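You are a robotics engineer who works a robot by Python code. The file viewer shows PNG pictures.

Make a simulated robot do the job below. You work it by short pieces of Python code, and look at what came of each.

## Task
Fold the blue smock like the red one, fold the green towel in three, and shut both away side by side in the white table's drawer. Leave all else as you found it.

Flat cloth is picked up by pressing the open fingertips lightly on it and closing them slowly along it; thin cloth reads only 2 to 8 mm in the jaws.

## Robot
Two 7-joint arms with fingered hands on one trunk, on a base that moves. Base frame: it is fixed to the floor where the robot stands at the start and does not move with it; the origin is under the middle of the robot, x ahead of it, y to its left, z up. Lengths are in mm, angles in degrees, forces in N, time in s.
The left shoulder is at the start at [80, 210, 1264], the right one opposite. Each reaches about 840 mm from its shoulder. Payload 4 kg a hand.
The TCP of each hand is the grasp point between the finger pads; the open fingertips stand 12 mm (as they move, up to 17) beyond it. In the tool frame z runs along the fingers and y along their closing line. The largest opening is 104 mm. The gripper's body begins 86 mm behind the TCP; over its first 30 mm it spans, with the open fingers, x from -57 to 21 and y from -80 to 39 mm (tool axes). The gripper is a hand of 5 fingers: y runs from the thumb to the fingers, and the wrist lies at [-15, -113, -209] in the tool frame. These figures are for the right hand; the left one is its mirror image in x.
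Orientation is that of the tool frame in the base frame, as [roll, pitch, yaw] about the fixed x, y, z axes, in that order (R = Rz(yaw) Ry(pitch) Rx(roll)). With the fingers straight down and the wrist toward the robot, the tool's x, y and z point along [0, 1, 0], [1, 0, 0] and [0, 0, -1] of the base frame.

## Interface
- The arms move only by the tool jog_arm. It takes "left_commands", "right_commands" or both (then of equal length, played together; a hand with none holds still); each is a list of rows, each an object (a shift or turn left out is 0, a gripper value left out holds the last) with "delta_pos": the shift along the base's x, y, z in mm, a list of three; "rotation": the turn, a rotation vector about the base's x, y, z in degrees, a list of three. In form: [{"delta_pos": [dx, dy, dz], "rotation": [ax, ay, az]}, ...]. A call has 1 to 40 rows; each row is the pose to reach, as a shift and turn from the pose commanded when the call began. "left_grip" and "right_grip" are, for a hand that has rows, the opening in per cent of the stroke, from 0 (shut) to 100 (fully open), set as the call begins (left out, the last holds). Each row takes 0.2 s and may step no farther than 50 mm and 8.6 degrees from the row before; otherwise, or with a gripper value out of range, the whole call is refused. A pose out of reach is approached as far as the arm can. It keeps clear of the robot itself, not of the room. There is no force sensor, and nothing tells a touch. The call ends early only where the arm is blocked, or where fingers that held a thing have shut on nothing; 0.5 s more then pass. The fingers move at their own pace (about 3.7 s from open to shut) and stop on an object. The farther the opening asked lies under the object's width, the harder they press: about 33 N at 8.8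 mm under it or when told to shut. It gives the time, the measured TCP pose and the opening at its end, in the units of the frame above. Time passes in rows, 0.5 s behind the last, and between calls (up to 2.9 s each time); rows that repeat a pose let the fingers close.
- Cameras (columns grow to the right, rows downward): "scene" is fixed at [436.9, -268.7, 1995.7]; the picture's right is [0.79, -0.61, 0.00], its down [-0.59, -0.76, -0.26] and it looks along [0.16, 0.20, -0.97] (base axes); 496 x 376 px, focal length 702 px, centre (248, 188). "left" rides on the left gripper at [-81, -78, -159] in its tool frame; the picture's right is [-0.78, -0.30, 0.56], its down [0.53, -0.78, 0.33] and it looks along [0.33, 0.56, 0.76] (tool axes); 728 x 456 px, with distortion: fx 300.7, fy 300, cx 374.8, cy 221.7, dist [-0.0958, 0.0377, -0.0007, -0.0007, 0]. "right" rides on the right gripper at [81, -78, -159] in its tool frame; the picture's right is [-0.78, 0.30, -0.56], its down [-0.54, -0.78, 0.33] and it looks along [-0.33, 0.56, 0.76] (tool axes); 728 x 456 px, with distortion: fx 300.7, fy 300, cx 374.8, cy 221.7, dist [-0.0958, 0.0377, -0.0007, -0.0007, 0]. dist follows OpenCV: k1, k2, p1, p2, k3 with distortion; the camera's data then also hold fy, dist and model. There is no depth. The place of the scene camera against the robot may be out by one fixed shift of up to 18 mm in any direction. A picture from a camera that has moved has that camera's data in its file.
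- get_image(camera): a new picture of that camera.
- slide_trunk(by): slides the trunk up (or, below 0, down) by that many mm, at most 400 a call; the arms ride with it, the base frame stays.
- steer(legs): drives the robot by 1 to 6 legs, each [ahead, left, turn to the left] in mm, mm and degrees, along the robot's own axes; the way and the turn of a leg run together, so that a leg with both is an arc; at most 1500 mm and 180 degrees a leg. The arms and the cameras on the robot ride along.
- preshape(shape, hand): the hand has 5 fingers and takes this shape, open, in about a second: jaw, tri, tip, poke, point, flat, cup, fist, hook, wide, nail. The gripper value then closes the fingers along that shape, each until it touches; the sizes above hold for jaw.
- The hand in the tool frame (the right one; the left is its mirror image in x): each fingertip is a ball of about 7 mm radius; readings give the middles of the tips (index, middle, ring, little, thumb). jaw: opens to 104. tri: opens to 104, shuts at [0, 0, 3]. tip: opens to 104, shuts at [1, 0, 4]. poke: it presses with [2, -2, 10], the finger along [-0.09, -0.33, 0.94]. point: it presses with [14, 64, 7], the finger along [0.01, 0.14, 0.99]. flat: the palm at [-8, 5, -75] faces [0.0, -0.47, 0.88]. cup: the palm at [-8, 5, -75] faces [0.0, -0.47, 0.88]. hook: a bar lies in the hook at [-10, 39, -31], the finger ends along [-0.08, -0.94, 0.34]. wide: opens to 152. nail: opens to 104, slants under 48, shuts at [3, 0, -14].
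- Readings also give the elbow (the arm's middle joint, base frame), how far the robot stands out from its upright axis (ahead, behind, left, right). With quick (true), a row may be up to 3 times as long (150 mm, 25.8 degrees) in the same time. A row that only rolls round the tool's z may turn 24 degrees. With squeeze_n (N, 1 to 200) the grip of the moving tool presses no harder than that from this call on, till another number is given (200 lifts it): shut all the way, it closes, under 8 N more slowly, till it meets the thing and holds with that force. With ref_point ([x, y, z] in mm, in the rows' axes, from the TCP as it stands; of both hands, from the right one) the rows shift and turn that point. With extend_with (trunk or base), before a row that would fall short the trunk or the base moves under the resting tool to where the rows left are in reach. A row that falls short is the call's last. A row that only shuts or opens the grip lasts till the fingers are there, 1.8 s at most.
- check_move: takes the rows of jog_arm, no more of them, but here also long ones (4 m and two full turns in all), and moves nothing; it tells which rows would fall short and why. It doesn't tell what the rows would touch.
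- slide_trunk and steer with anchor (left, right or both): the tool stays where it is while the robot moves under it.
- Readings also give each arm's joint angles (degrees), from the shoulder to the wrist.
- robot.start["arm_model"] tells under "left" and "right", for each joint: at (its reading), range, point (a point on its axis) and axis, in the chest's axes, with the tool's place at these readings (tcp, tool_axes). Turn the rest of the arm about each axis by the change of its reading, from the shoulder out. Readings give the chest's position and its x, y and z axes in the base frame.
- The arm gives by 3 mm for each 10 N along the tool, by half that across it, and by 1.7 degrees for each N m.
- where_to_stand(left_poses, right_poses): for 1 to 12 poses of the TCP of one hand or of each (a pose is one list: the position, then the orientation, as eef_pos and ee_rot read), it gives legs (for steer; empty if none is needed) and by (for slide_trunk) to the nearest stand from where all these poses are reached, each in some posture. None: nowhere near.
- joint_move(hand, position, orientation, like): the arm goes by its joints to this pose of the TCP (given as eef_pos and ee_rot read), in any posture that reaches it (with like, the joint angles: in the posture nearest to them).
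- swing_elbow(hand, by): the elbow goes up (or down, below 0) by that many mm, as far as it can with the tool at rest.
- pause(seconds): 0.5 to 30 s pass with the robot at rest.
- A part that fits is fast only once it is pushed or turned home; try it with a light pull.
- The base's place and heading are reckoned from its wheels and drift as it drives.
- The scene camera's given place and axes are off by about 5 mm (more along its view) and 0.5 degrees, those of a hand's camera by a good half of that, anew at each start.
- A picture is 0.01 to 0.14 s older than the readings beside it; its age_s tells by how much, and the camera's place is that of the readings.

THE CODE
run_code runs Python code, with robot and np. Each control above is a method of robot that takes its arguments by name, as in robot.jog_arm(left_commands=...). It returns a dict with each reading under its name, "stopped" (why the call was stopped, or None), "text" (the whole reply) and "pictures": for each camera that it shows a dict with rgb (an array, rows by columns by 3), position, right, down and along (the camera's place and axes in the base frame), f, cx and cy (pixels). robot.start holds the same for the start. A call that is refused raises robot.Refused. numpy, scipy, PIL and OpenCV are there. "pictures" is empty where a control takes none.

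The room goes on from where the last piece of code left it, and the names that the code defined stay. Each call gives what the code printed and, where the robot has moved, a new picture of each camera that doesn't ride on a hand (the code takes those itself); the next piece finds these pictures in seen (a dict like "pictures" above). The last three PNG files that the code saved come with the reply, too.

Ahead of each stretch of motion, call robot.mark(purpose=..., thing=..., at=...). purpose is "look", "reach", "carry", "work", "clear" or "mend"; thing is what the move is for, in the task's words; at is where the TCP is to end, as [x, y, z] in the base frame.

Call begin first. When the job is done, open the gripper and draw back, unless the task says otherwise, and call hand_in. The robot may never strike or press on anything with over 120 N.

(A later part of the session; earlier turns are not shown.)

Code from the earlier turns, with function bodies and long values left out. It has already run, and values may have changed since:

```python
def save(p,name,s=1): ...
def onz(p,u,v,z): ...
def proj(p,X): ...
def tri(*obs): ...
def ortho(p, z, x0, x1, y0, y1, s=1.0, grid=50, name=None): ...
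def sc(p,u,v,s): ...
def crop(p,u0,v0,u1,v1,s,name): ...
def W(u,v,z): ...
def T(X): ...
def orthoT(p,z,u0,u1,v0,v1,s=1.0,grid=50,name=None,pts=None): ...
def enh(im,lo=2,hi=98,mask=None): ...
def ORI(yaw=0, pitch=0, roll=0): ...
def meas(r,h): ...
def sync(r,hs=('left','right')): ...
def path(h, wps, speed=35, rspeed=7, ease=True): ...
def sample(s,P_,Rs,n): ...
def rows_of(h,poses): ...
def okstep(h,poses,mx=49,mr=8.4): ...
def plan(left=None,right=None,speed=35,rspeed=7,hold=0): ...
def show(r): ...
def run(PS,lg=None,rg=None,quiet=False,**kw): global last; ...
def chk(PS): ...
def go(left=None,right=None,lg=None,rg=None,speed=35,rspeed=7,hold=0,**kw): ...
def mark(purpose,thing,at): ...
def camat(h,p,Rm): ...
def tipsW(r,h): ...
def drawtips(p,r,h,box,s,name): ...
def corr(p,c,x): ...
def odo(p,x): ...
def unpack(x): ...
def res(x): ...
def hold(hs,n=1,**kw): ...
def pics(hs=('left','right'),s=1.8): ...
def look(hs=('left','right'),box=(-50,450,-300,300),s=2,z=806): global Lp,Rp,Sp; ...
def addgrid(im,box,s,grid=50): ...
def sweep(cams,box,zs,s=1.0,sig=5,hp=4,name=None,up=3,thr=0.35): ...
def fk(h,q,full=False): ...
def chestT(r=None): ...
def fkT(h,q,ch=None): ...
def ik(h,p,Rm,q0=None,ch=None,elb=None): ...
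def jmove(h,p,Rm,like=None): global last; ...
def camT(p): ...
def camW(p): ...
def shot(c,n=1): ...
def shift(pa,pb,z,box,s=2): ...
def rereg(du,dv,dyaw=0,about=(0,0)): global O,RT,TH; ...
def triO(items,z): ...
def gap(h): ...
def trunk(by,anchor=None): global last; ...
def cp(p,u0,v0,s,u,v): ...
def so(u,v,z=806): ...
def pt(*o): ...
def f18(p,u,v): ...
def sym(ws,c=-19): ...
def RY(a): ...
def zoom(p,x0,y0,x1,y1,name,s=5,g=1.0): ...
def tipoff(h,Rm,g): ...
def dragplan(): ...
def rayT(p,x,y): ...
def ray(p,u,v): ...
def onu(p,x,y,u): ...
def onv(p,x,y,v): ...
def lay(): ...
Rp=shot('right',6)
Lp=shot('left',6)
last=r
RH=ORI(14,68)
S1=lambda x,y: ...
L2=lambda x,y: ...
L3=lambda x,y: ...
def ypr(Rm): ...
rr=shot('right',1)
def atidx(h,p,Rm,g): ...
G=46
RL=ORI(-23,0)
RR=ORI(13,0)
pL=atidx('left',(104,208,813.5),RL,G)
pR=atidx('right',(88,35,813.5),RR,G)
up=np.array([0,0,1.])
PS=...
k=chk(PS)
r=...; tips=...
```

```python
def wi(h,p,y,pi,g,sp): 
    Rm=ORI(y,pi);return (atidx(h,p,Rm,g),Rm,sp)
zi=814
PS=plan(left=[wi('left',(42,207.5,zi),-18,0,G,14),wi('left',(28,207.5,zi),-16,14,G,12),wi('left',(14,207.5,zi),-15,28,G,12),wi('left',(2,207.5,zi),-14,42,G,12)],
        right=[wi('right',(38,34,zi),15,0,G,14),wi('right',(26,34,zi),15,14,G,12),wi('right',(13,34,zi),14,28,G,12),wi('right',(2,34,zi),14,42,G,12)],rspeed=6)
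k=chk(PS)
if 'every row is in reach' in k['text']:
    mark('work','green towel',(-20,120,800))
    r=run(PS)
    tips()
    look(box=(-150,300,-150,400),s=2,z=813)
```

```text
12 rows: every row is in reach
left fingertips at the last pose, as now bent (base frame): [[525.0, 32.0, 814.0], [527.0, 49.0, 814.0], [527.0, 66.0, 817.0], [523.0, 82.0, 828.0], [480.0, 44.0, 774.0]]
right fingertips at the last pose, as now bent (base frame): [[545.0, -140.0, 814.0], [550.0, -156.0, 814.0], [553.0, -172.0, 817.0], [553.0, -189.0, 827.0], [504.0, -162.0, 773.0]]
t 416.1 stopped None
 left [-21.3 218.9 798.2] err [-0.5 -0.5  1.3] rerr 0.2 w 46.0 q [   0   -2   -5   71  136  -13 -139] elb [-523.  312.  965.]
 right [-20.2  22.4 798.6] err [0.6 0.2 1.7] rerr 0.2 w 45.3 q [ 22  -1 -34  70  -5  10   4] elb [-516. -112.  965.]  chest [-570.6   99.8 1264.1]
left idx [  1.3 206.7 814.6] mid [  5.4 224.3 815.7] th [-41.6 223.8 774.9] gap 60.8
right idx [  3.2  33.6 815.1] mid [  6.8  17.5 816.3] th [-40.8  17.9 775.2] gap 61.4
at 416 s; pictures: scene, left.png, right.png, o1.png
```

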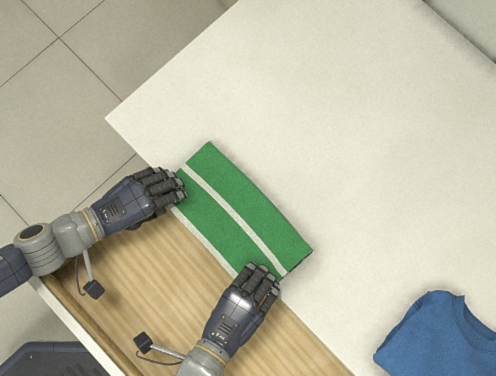

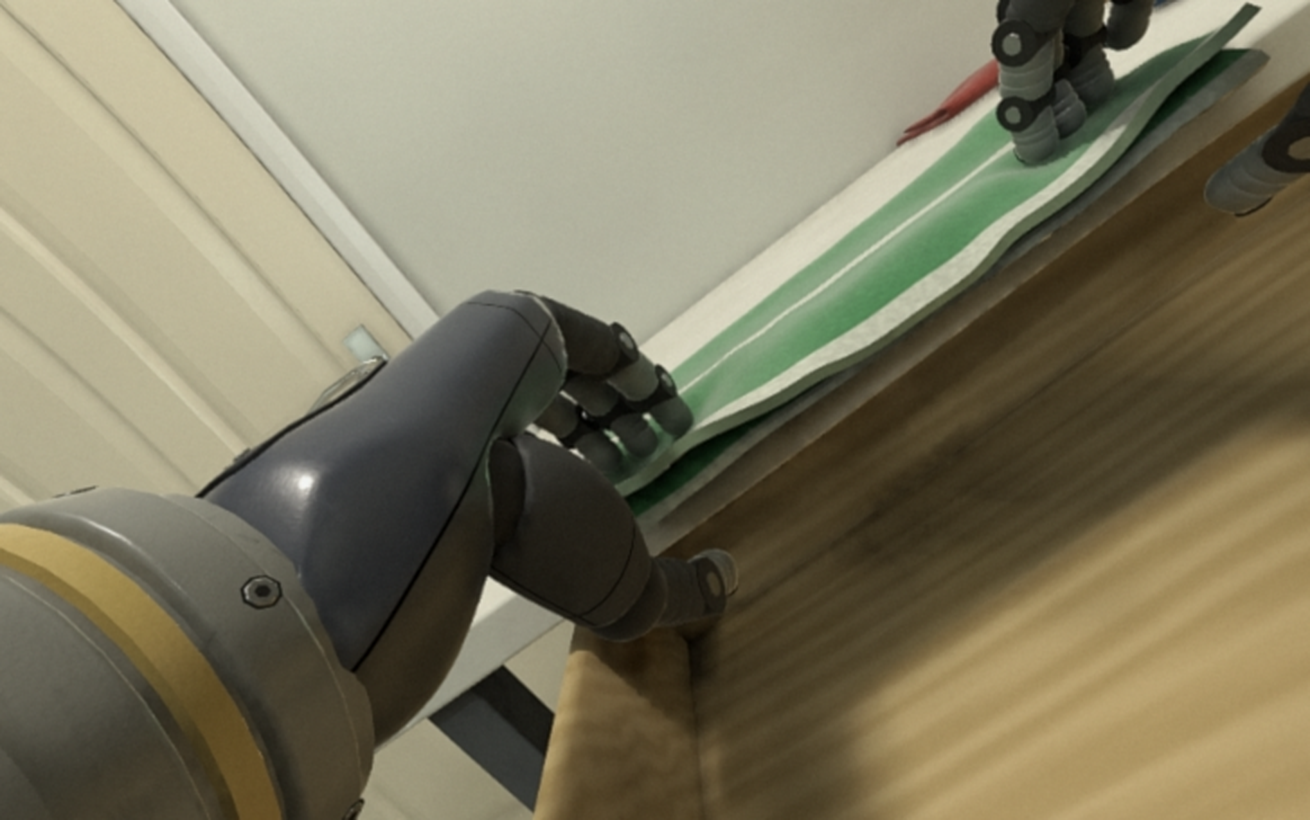

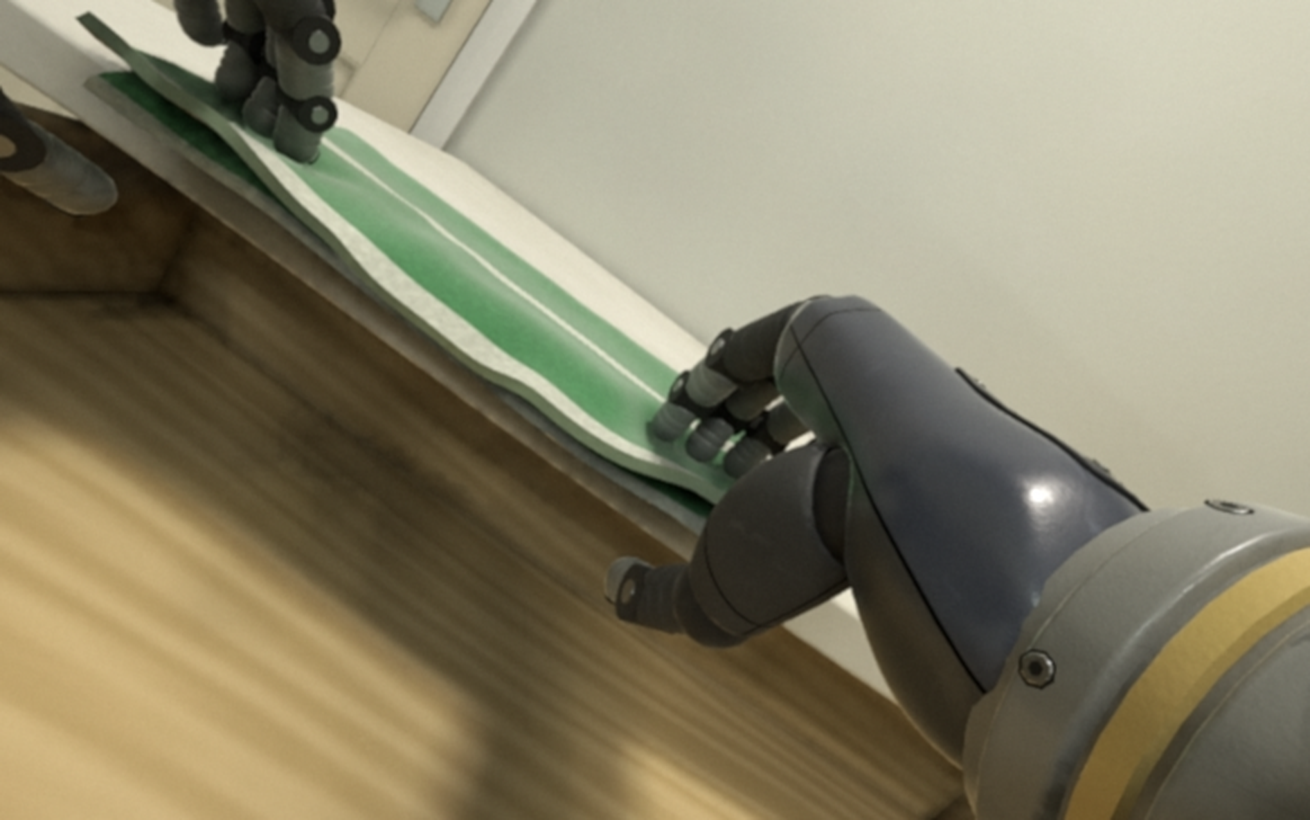

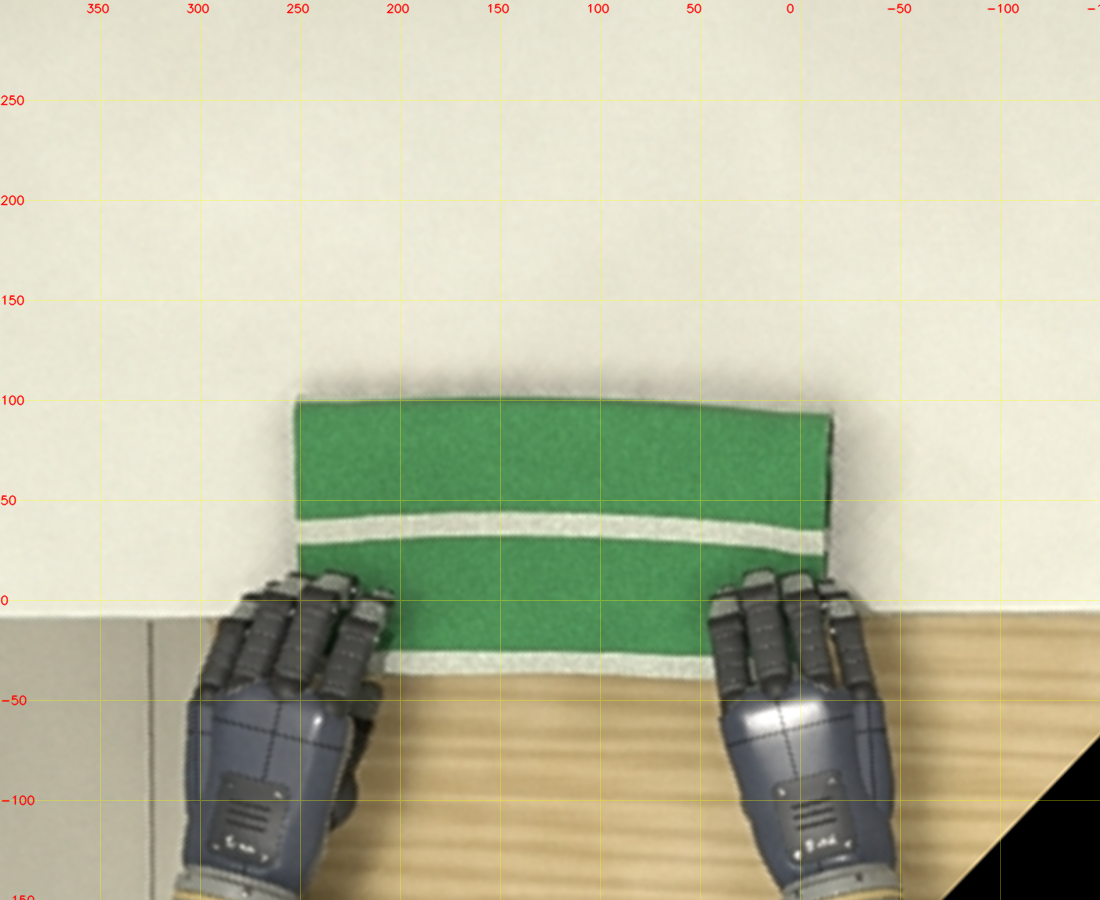

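```python
print('right corner lower',onv(*f18(Lp,1268,56),-10),'upper',onv(*f18(Lp,1258,8),-10))
print('left corner lower',onv(*f18(Rp,84,84),252),'upper',onv(*f18(Rp,80,18),252))
zoom(Lp,540,0,728,150,'z2.png',5,0.7)
zoom(Rp,0,0,200,160,'z3.png',5,0.7)
```

```text
right corner lower [-34. -10. 802.] upper [-36. -10. 817.]
left corner lower [-26. 252. 797.] upper [-33. 252. 816.]
at 416 s; pictures: z2.png, z3.png
```

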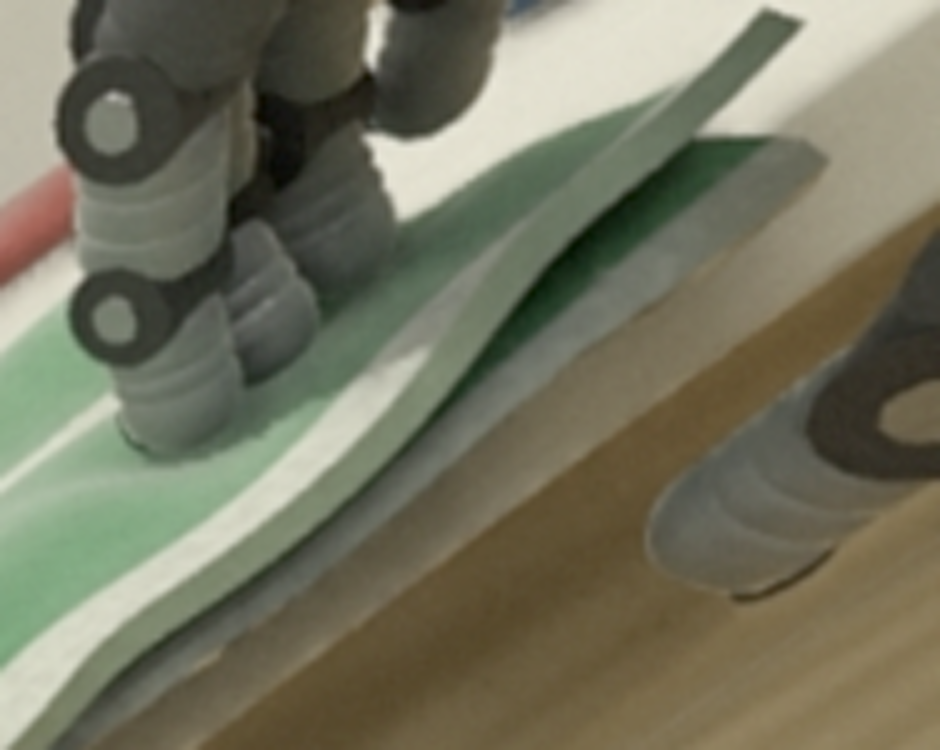

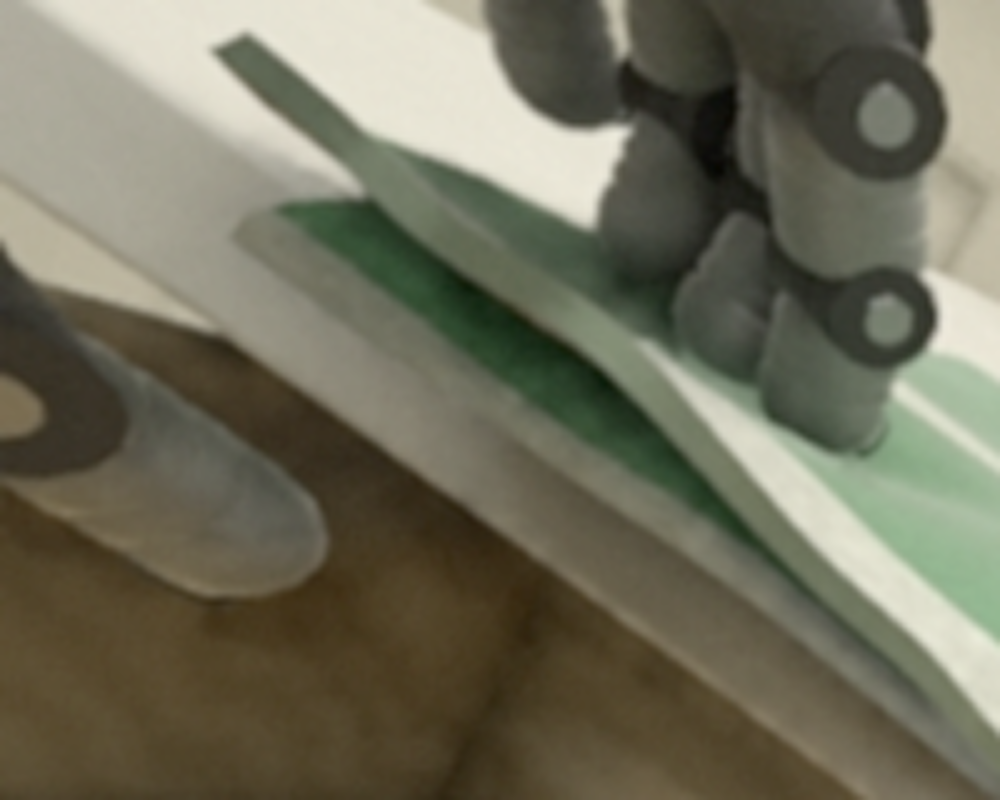

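```python
PS={'left':[],'right':[]}
for k_ in range(1,11):
    g=max(6,46-24*(0.2*k_+0.15)); f=min(1,k_/2)
    for h,v,y in (('left',207.5,-14),('right',34,14)):
        Rm=ORI(y,42+8*f);PS[h].append((atidx(h,(2-6.5*f,v,814.5),Rm,g),Rm))
print([p[0].round(1) for p in PS['left']])
k=chk(PS)
if 'every row is in reach' in k['text']:
    mark('reach','green towel',(-15,120,807))
    r=run(PS,lg=0,rg=0,squeeze_n=7)
    tips()
    look(box=(-150,300,-150,400),s=2,z=813)
```

```text
[array([-20. , 218.4, 798.7]), array([-20.6, 217.7, 799.1]), array([-19.1, 217.3, 801. ]), array([-17.6, 217. , 802.8]), array([-16.1, 216.6, 804.7]), array([-14.6, 216.2, 806.5]), array([-13.1, 215.8, 808.3]), array([-12.3, 215.6, 809.4]), array([-12.3, 215.6, 809.4]), array([-12.3, 215.6, 809.4])]
10 rows: every row is in reach
left fingertips at the last pose, as now bent (base frame): [[531.0, 29.0, 830.0], [534.0, 47.0, 830.0], [534.0, 62.0, 833.0], [527.0, 79.0, 842.0], [493.0, 41.0, 784.0]]
right fingertips at the last pose, as now bent (base frame): [[550.0, -137.0, 829.0], [556.0, -152.0, 829.0], [559.0, -168.0, 833.0], [557.0, -186.0, 841.0], [515.0, -156.0, 783.0]]
t 418.6 stopped None
 left [-12.8 215.5 812.2] err [-0.6 -0.1  2.8] rerr 0.4 w 0.4 q [   2   -1   -8   66  158  -23 -160] elb [-517.  312.  964.]
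 right [-12.3  26.8 811.9] err [-0.   0.9  2.5] rerr 0.3 w 2.1 q [ 21   0 -35  65   2  22  -2] elb [-508. -115.  964.]  chest [-571.2   99.8 1264.1]
left idx [ -5.5 206.4 814.7] mid [ -0.6 224.5 816. ] th [-18.1 217.  798.1] gap 22.9
right idx [ -4.5  34.6 815.2] mid [ -0.4  18.6 817.6] th [-17.4  25.3 800.5] gap 21.7
at 419 s; pictures: scene, left.png, right.png, o1.png
```

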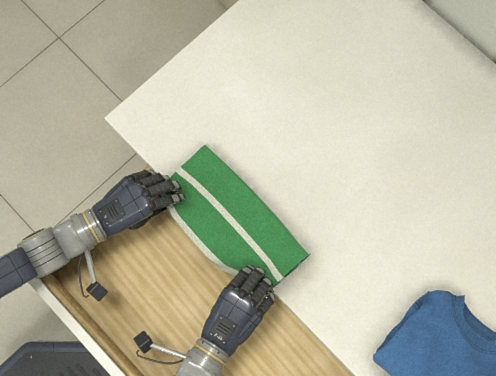

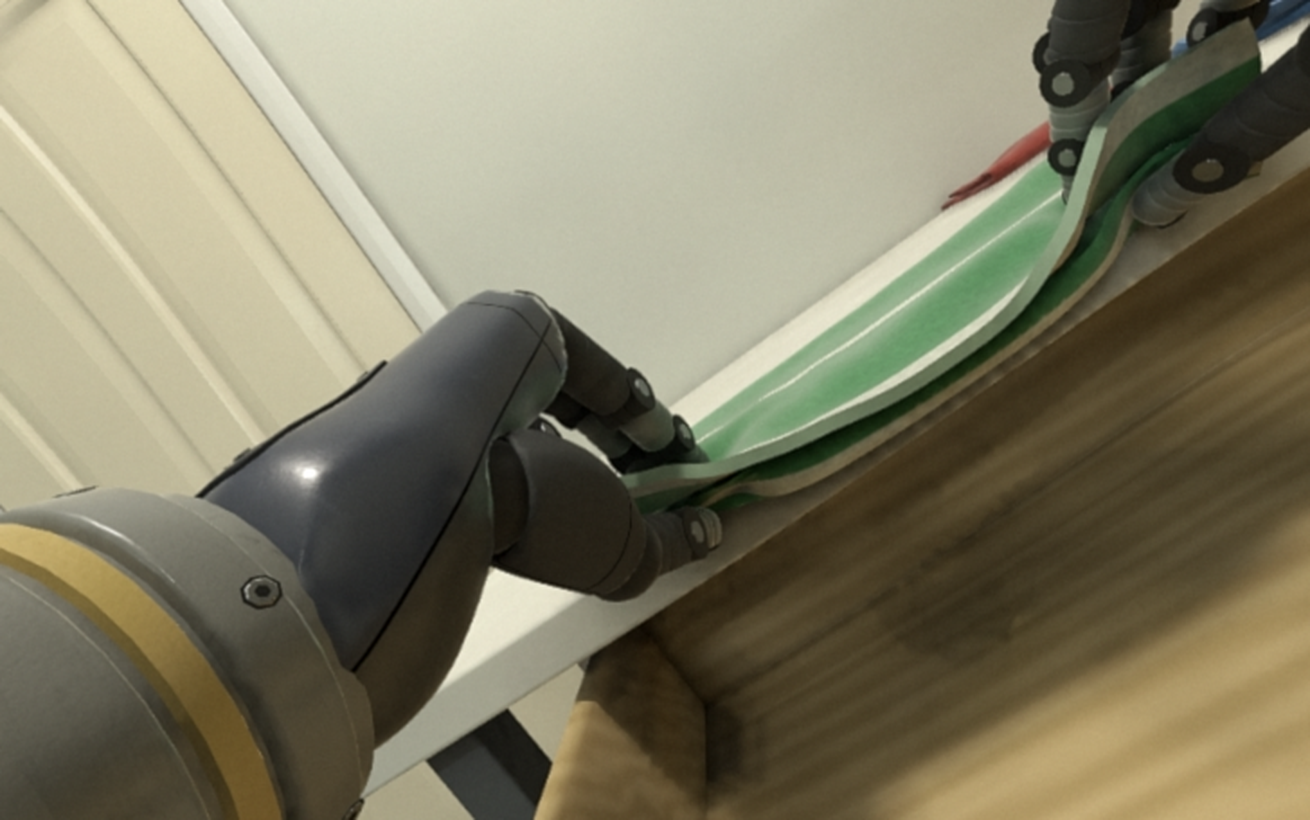

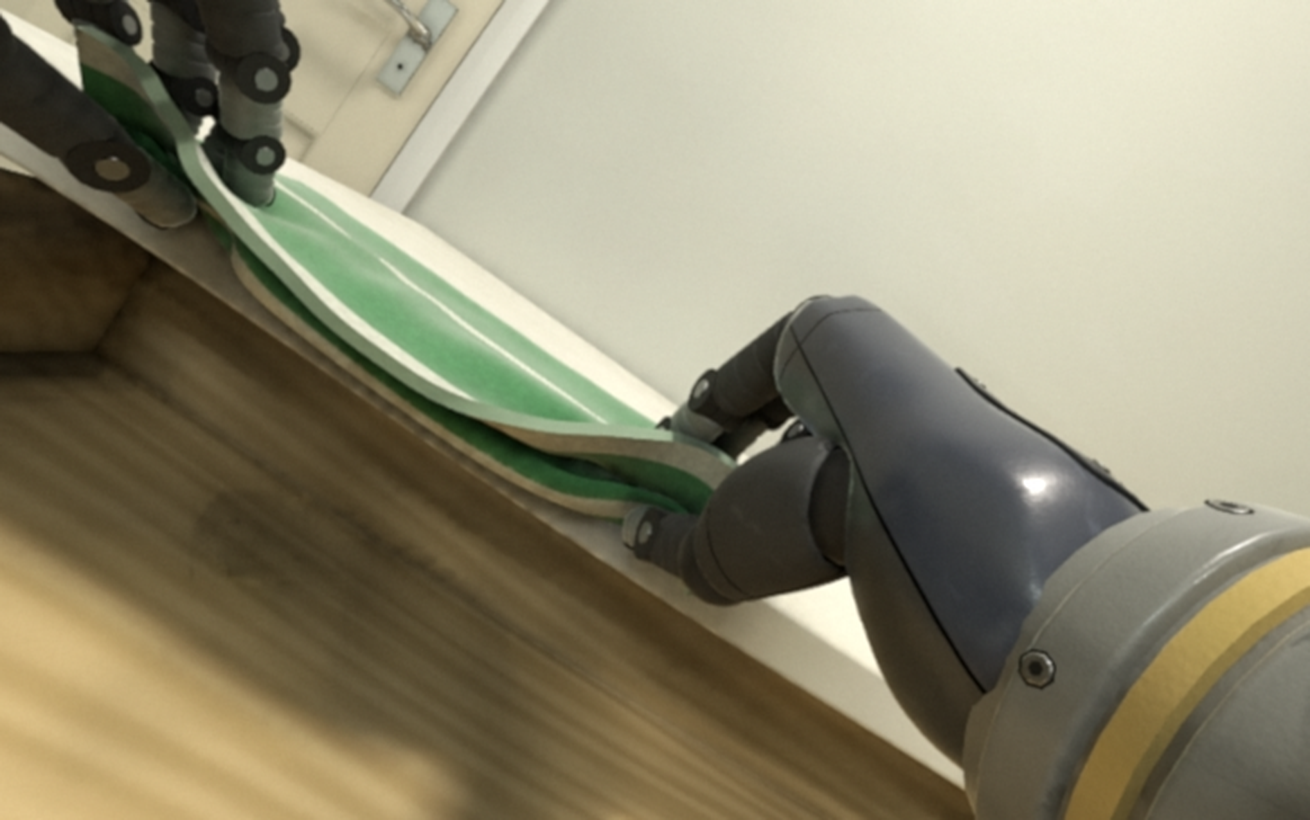

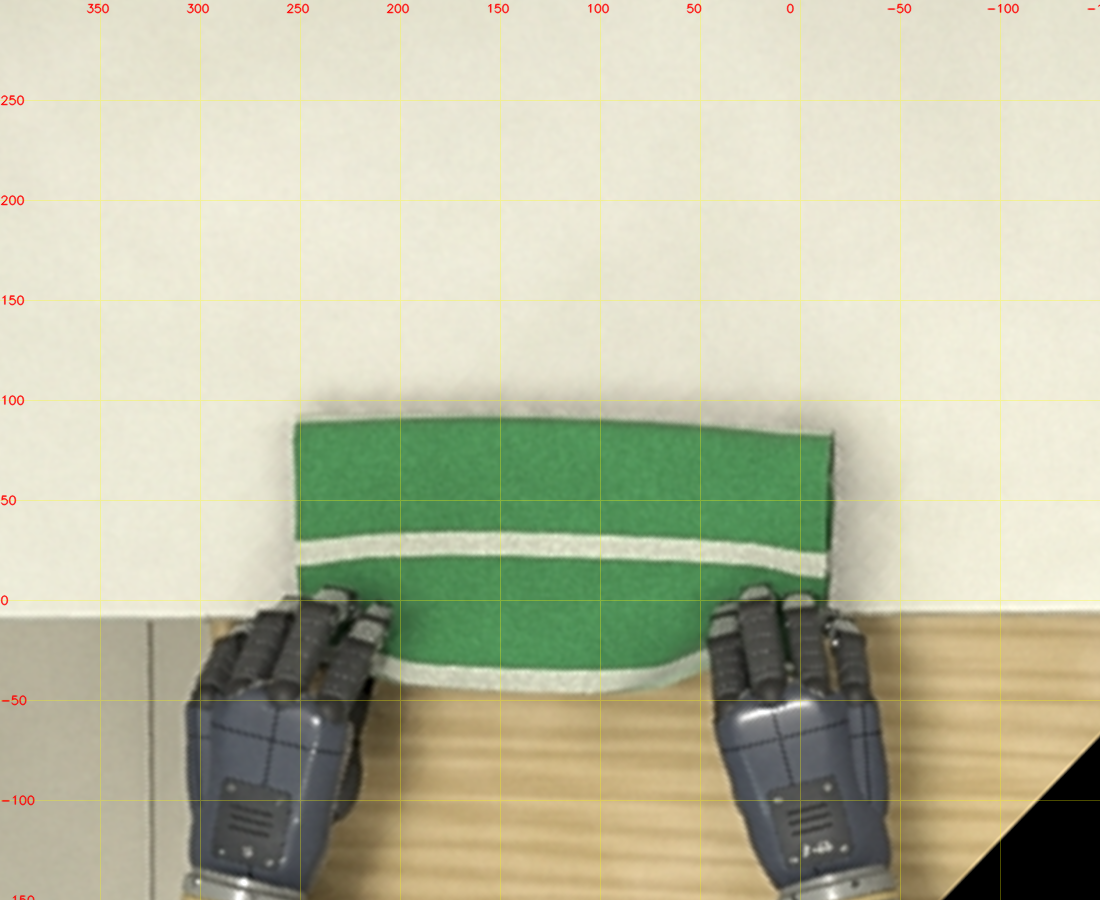

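```python
def two(ws,vl,vr,y): return dict(left=[((u,vl,z),ORI(-y,p),s) for u,z,p,s in ws],right=[((u,vr,z),ORI(y,p),s) for u,z,p,s in ws])
PS=plan(**two([(-16,825,50,9),(-38,870,48,16),(-66,893,44,14)],216,25.5,14));k=chk(PS)
if 'every row is in reach' in k['text']:
    mark('carry','green towel',(-66,120,893))
    r=run(PS)
    tips()
    look(box=(-300,150,-150,400),s=2,z=850)
```

```text
8 rows: every row is in reach
left fingertips at the last pose, as now bent (base frame): [[465.0, 26.0, 895.0], [468.0, 43.0, 896.0], [463.0, 61.0, 895.0], [456.0, 77.0, 903.0], [449.0, 34.0, 881.0]]
right fingertips at the last pose, as now bent (base frame): [[485.0, -147.0, 895.0], [491.0, -163.0, 897.0], [492.0, -180.0, 896.0], [487.0, -198.0, 903.0], [472.0, -158.0, 882.0]]
t 421.0 stopped None
 left [-66.5 216.4 892.7] err [-0.5  0.4 -0.3] rerr 0.3 w 0.0 q [-15 -14   6  97  68  -6 -68] elb [-581.  331.  977.]
 right [-65.7  25.5 892.9] err [ 0.3  0.  -0.1] rerr 0.1 w 1.9 q [ -5 -12  -9  97 -24  -3  22] elb [-574. -121.  975.]  chest [-570.5   99.8 1263.4]
left idx [-60.1 207.9 893.3] mid [-55.7 224.8 894.3] th [-73.2 218.2 879.2] gap 21.2
right idx [-58.2  33.5 895. ] mid [-54.3  17.1 896.4] th [-72.   23.9 882.1] gap 20.7
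at 423 s; pictures: scene, left.png, right.png, o1.png
```

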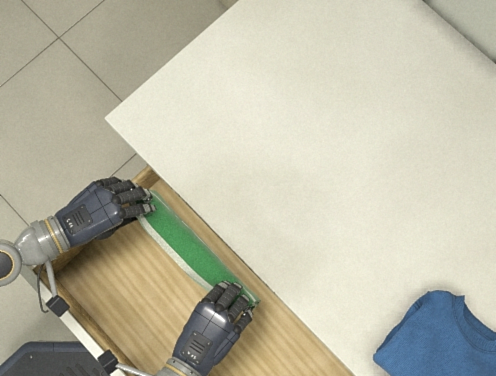

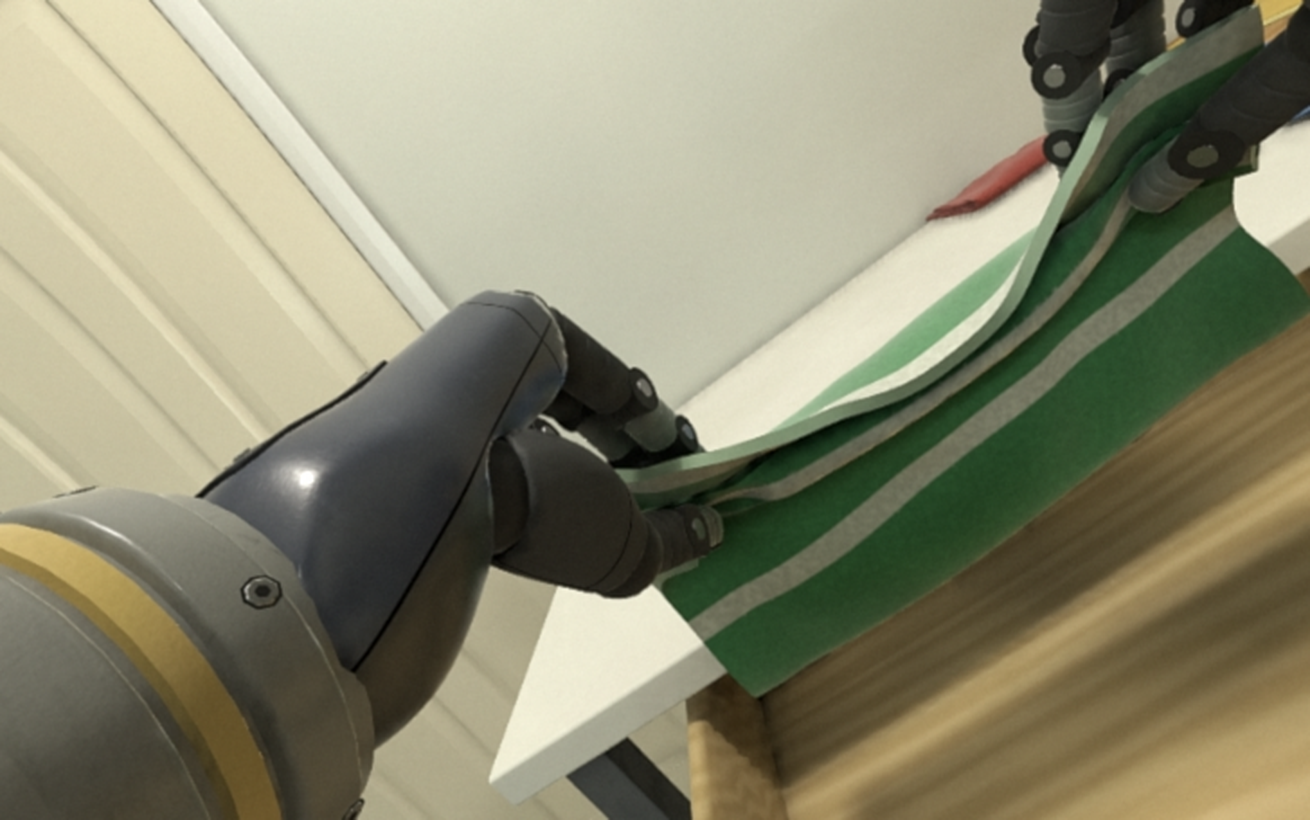

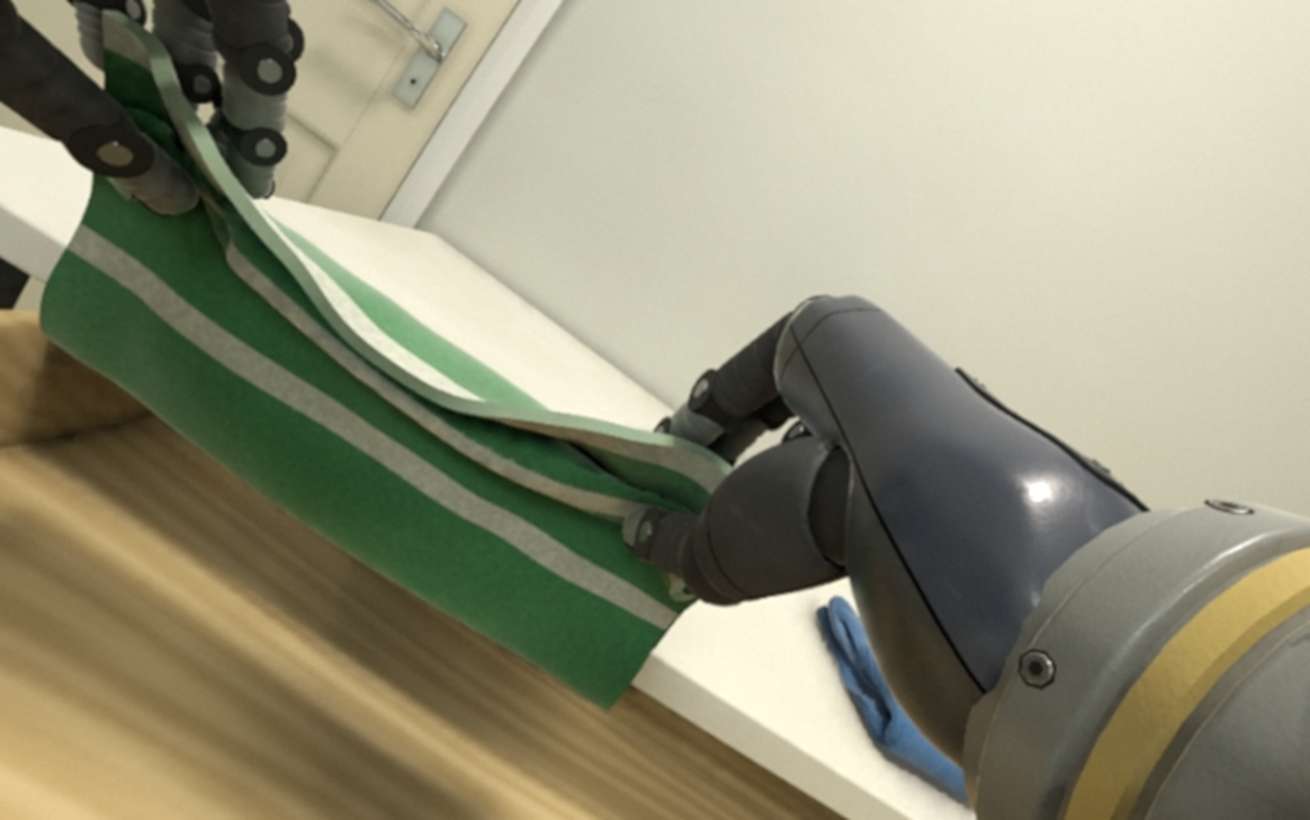

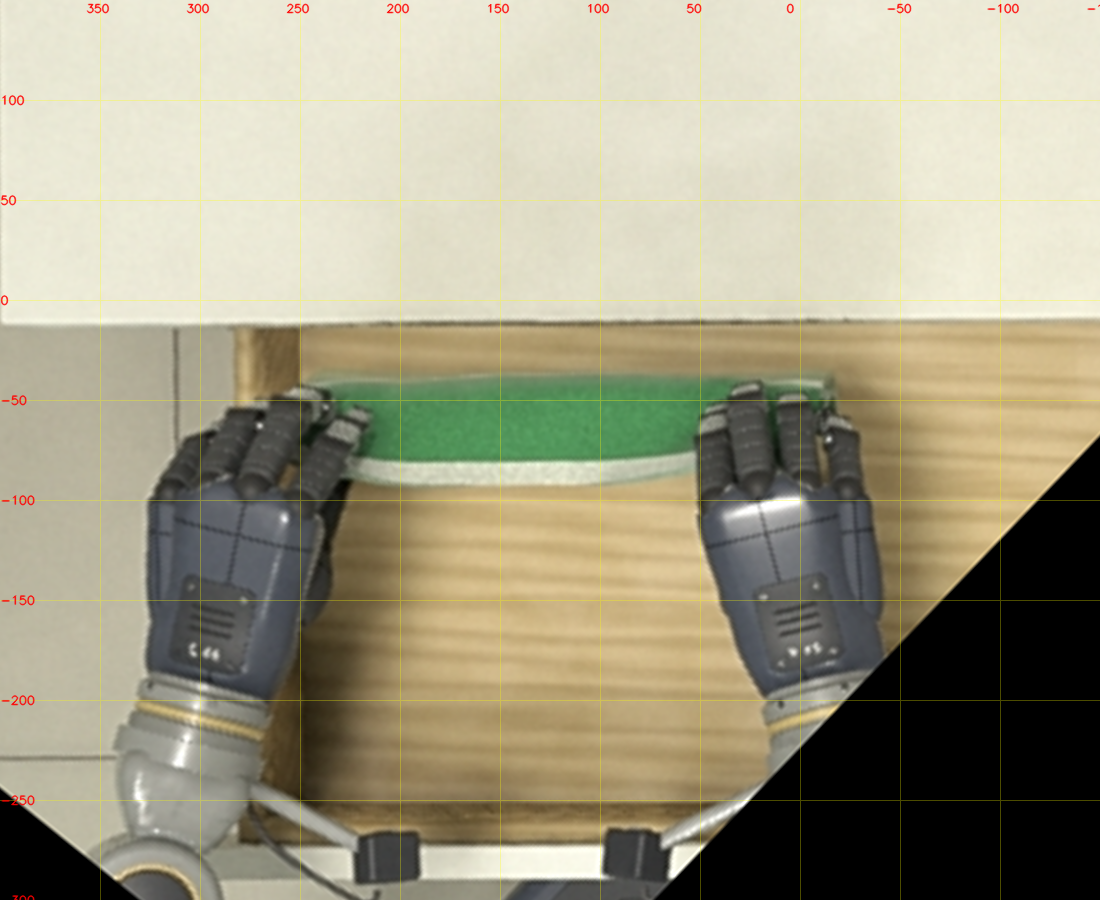

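```python
pt(f18(Lp,757,697),f18(Rp,46,332))
print(onv(*f18(Rp,610,708),-14))
PS=plan(**two([(-44,800,44,20),(-46,776,42,12),(-75,738,34,12),(-108,706,23,12),(-134,691,15,10)],216,25.5,14));k=chk(PS)
```

```text
[-57.4 248.  798.4] [0.9, 0.9]
[-57. -14. 802.]
18 rows: every row is in reach
left fingertips at the last pose, as now bent (base frame): [[396.0, 18.0, 688.0], [400.0, 36.0, 689.0], [394.0, 54.0, 692.0], [393.0, 68.0, 703.0], [377.0, 28.0, 684.0]]
right fingertips at the last pose, as now bent (base frame): [[417.0, -154.0, 688.0], [423.0, -170.0, 689.0], [424.0, -188.0, 692.0], [425.0, -204.0, 703.0], [400.0, -167.0, 685.0]]
at 423 s; pictures: scene
```

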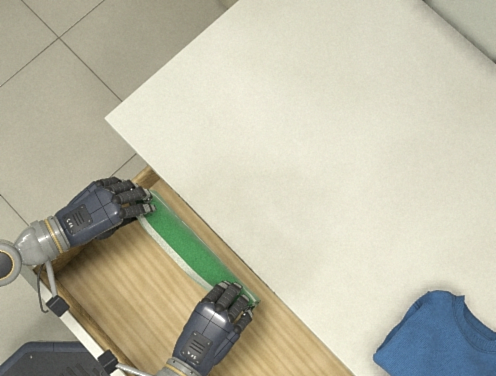

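```python
PS=plan(**two([(-50,845,38,22),(-40,778,30,18),(-58,766,28,11),(-90,747,25,12),(-119,720,20,12),(-139,694,15,10)],216,25.5,14));k=chk(PS)
if 'every row is in reach' in k['text']:
    mark('carry','green towel',(-139,120,694))
    r=run(PS)
    tips()
    look(box=(-300,150,-150,400),s=2,z=685)
```

```text
18 rows: every row is in reach
left fingertips at the last pose, as now bent (base frame): [[391.0, 17.0, 691.0], [395.0, 35.0, 692.0], [389.0, 53.0, 695.0], [388.0, 67.0, 706.0], [372.0, 27.0, 687.0]]
right fingertips at the last pose, as now bent (base frame): [[412.0, -155.0, 691.0], [418.0, -171.0, 692.0], [419.0, -189.0, 695.0], [420.0, -204.0, 706.0], [395.0, -167.0, 688.0]]
t 427.0 stopped None
 left [-138.   216.2  697.2] err [1.  0.2 3.2] rerr 0.4 w 0.0 q [  8 -12 -14  77  20 -15 -27] elb [-574.  303.  975.]
 right [-137.7   26.   696.9] err [1.3 0.5 2.9] rerr 0.5 w 1.2 q [-16 -10  -5  76 -25 -15  27] elb [-558. -131.  972.]  chest [-571.2   99.7 1264. ]
left idx [-133.1  207.7  693.7] mid [-128.1  224.5  694.6] th [-151.   218.7  689. ] gap 21.1
right idx [-131.5   33.5  694.8] mid [-126.9   17.6  695. ] th [-147.9   23.2  690. ] gap 19.3
at 427 s; pictures: scene, left.png, right.png, o1.png
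```

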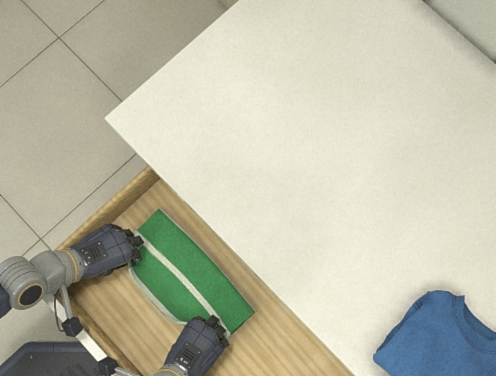

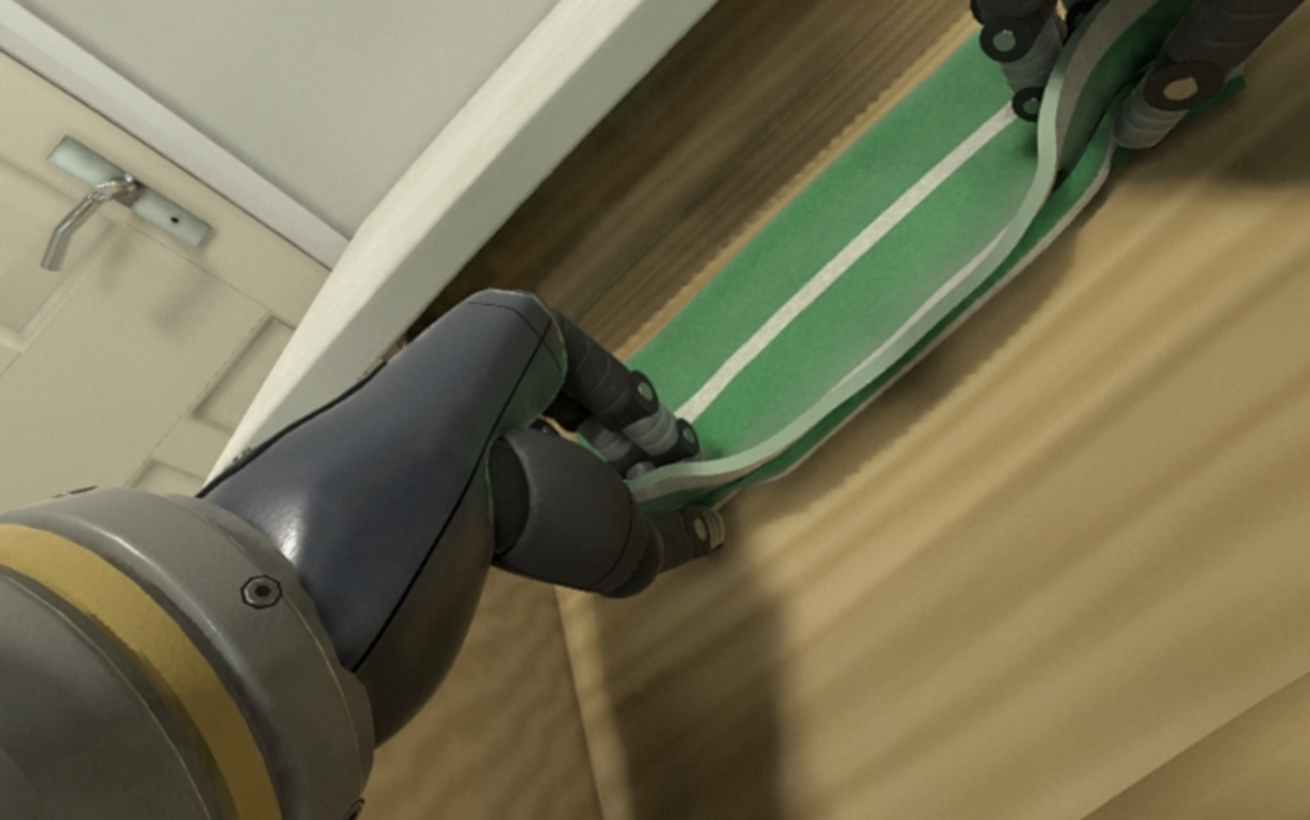

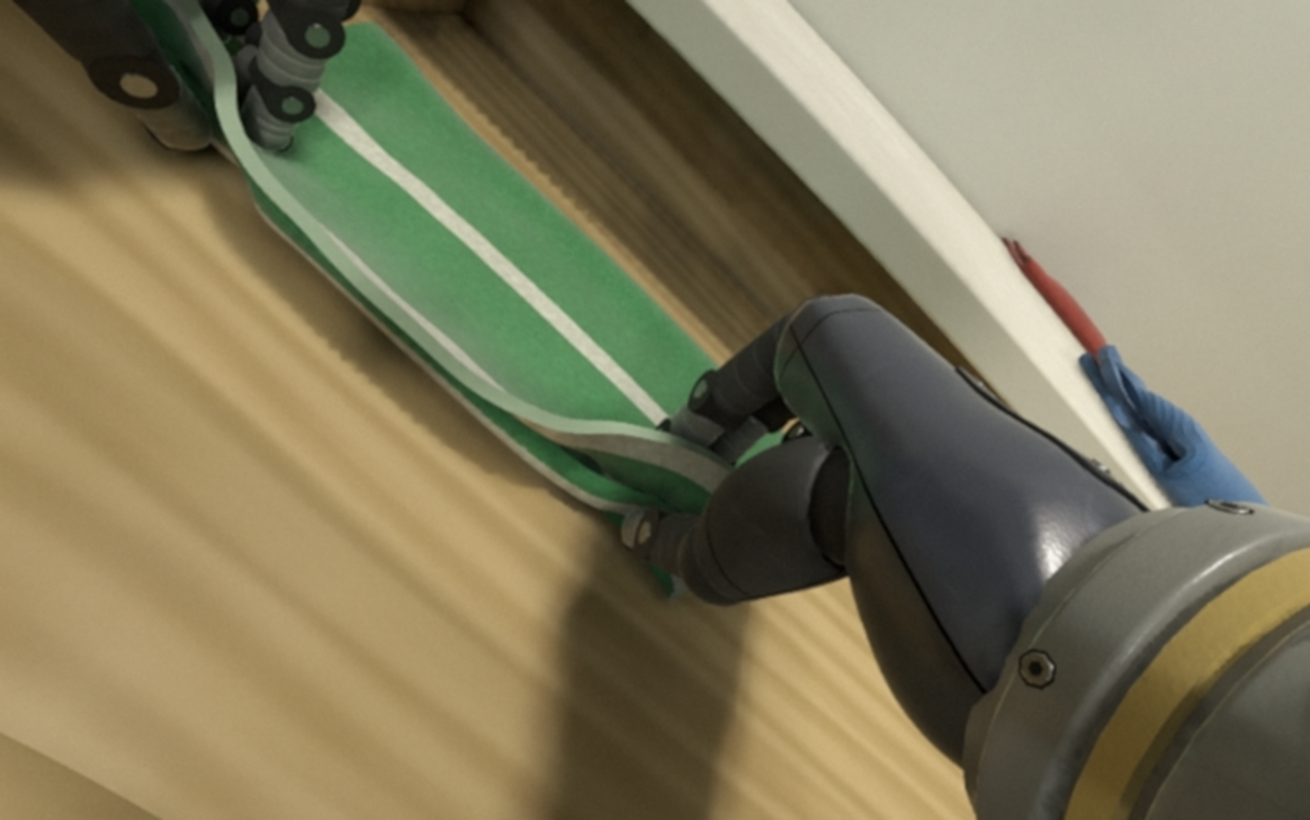

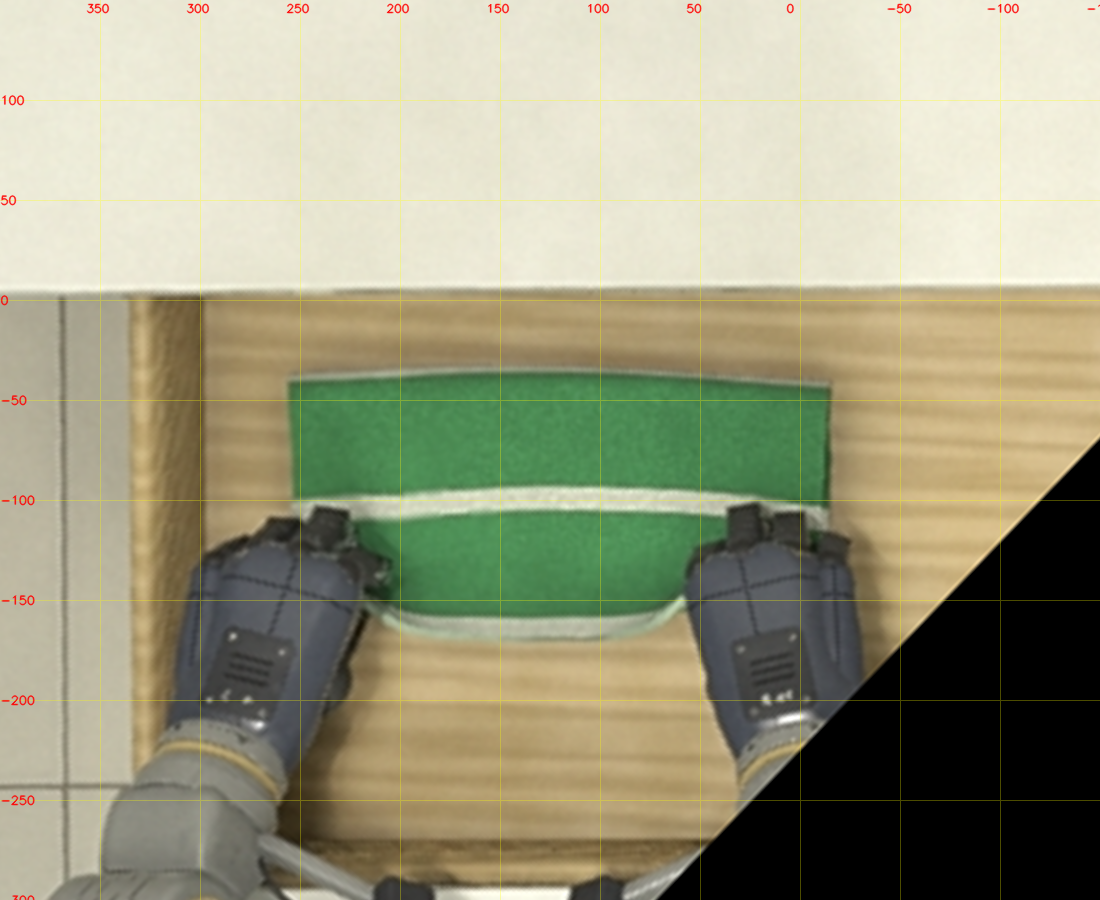

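```python
PS={'left':[],'right':[]}
for k_ in range(1,8):
    g=min(42,6+27*(0.2*k_+0.15)); f=min(1,k_/4)
    for h,v,y in (('left',207.5,-14),('right',34,14)):
        Rm=ORI(y,15-16*f);PS[h].append((atidx(h,(-132-4*k_/7,v,695+4*f),Rm,g),Rm))
print([p[0].round(1) for p in PS['left']])
k=chk(PS)
if 'every row is in reach' in k['text']:
    mark('clear','green towel',(-160,120,703))
    r=run(PS,lg=42/1.04,rg=42/1.04)
    tips()
    look(box=(-300,150,-150,400),s=2,z=690)
```

```text
[array([-145.9,  217. ,  697.1]), array([-148.9,  217.6,  698.8]), array([-152. ,  218.2,  700.9]), array([-154.9,  218.8,  703.4]), array([-158.1,  219.5,  703.4]), array([-161.1,  220.1,  703.5]), array([-161.6,  220.1,  703.5])]
7 rows: every row is in reach
left fingertips at the last pose, as now bent (base frame): [[366.0, 19.0, 699.0], [370.0, 37.0, 699.0], [366.0, 55.0, 704.0], [368.0, 68.0, 716.0], [346.0, 28.0, 700.0]]
right fingertips at the last pose, as now bent (base frame): [[388.0, -162.0, 699.0], [395.0, -178.0, 699.0], [397.0, -195.0, 703.0], [401.0, -210.0, 715.0], [372.0, -174.0, 699.0]]
t 428.6 stopped None
 left [-162.   220.4  703.4] err [-0.3  0.3 -0.1] rerr 0.3 w 42.9 q [ 16 -10 -23  84   2 -39 -10] elb [-560.  299.  971.]
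 right [-161.7   21.8  703. ] err [-0.   0.4 -0.5] rerr 0.3 w 42.4 q [-21  -6   0  82  -8 -41  12] elb [-540. -130.  968.]  chest [-570.    99.8 1263.7]
left idx [-135.3  207.4  698.7] mid [-130.4  224.1  698.9] th [-189.9  227.5  701. ] gap 58.2
right idx [-135.7   35.1  698.4] mid [-131.    17.7  697.9] th [-189.2   14.8  700.4] gap 57.0
at 429 s; pictures: scene, left.png, right.png, o1.png
```

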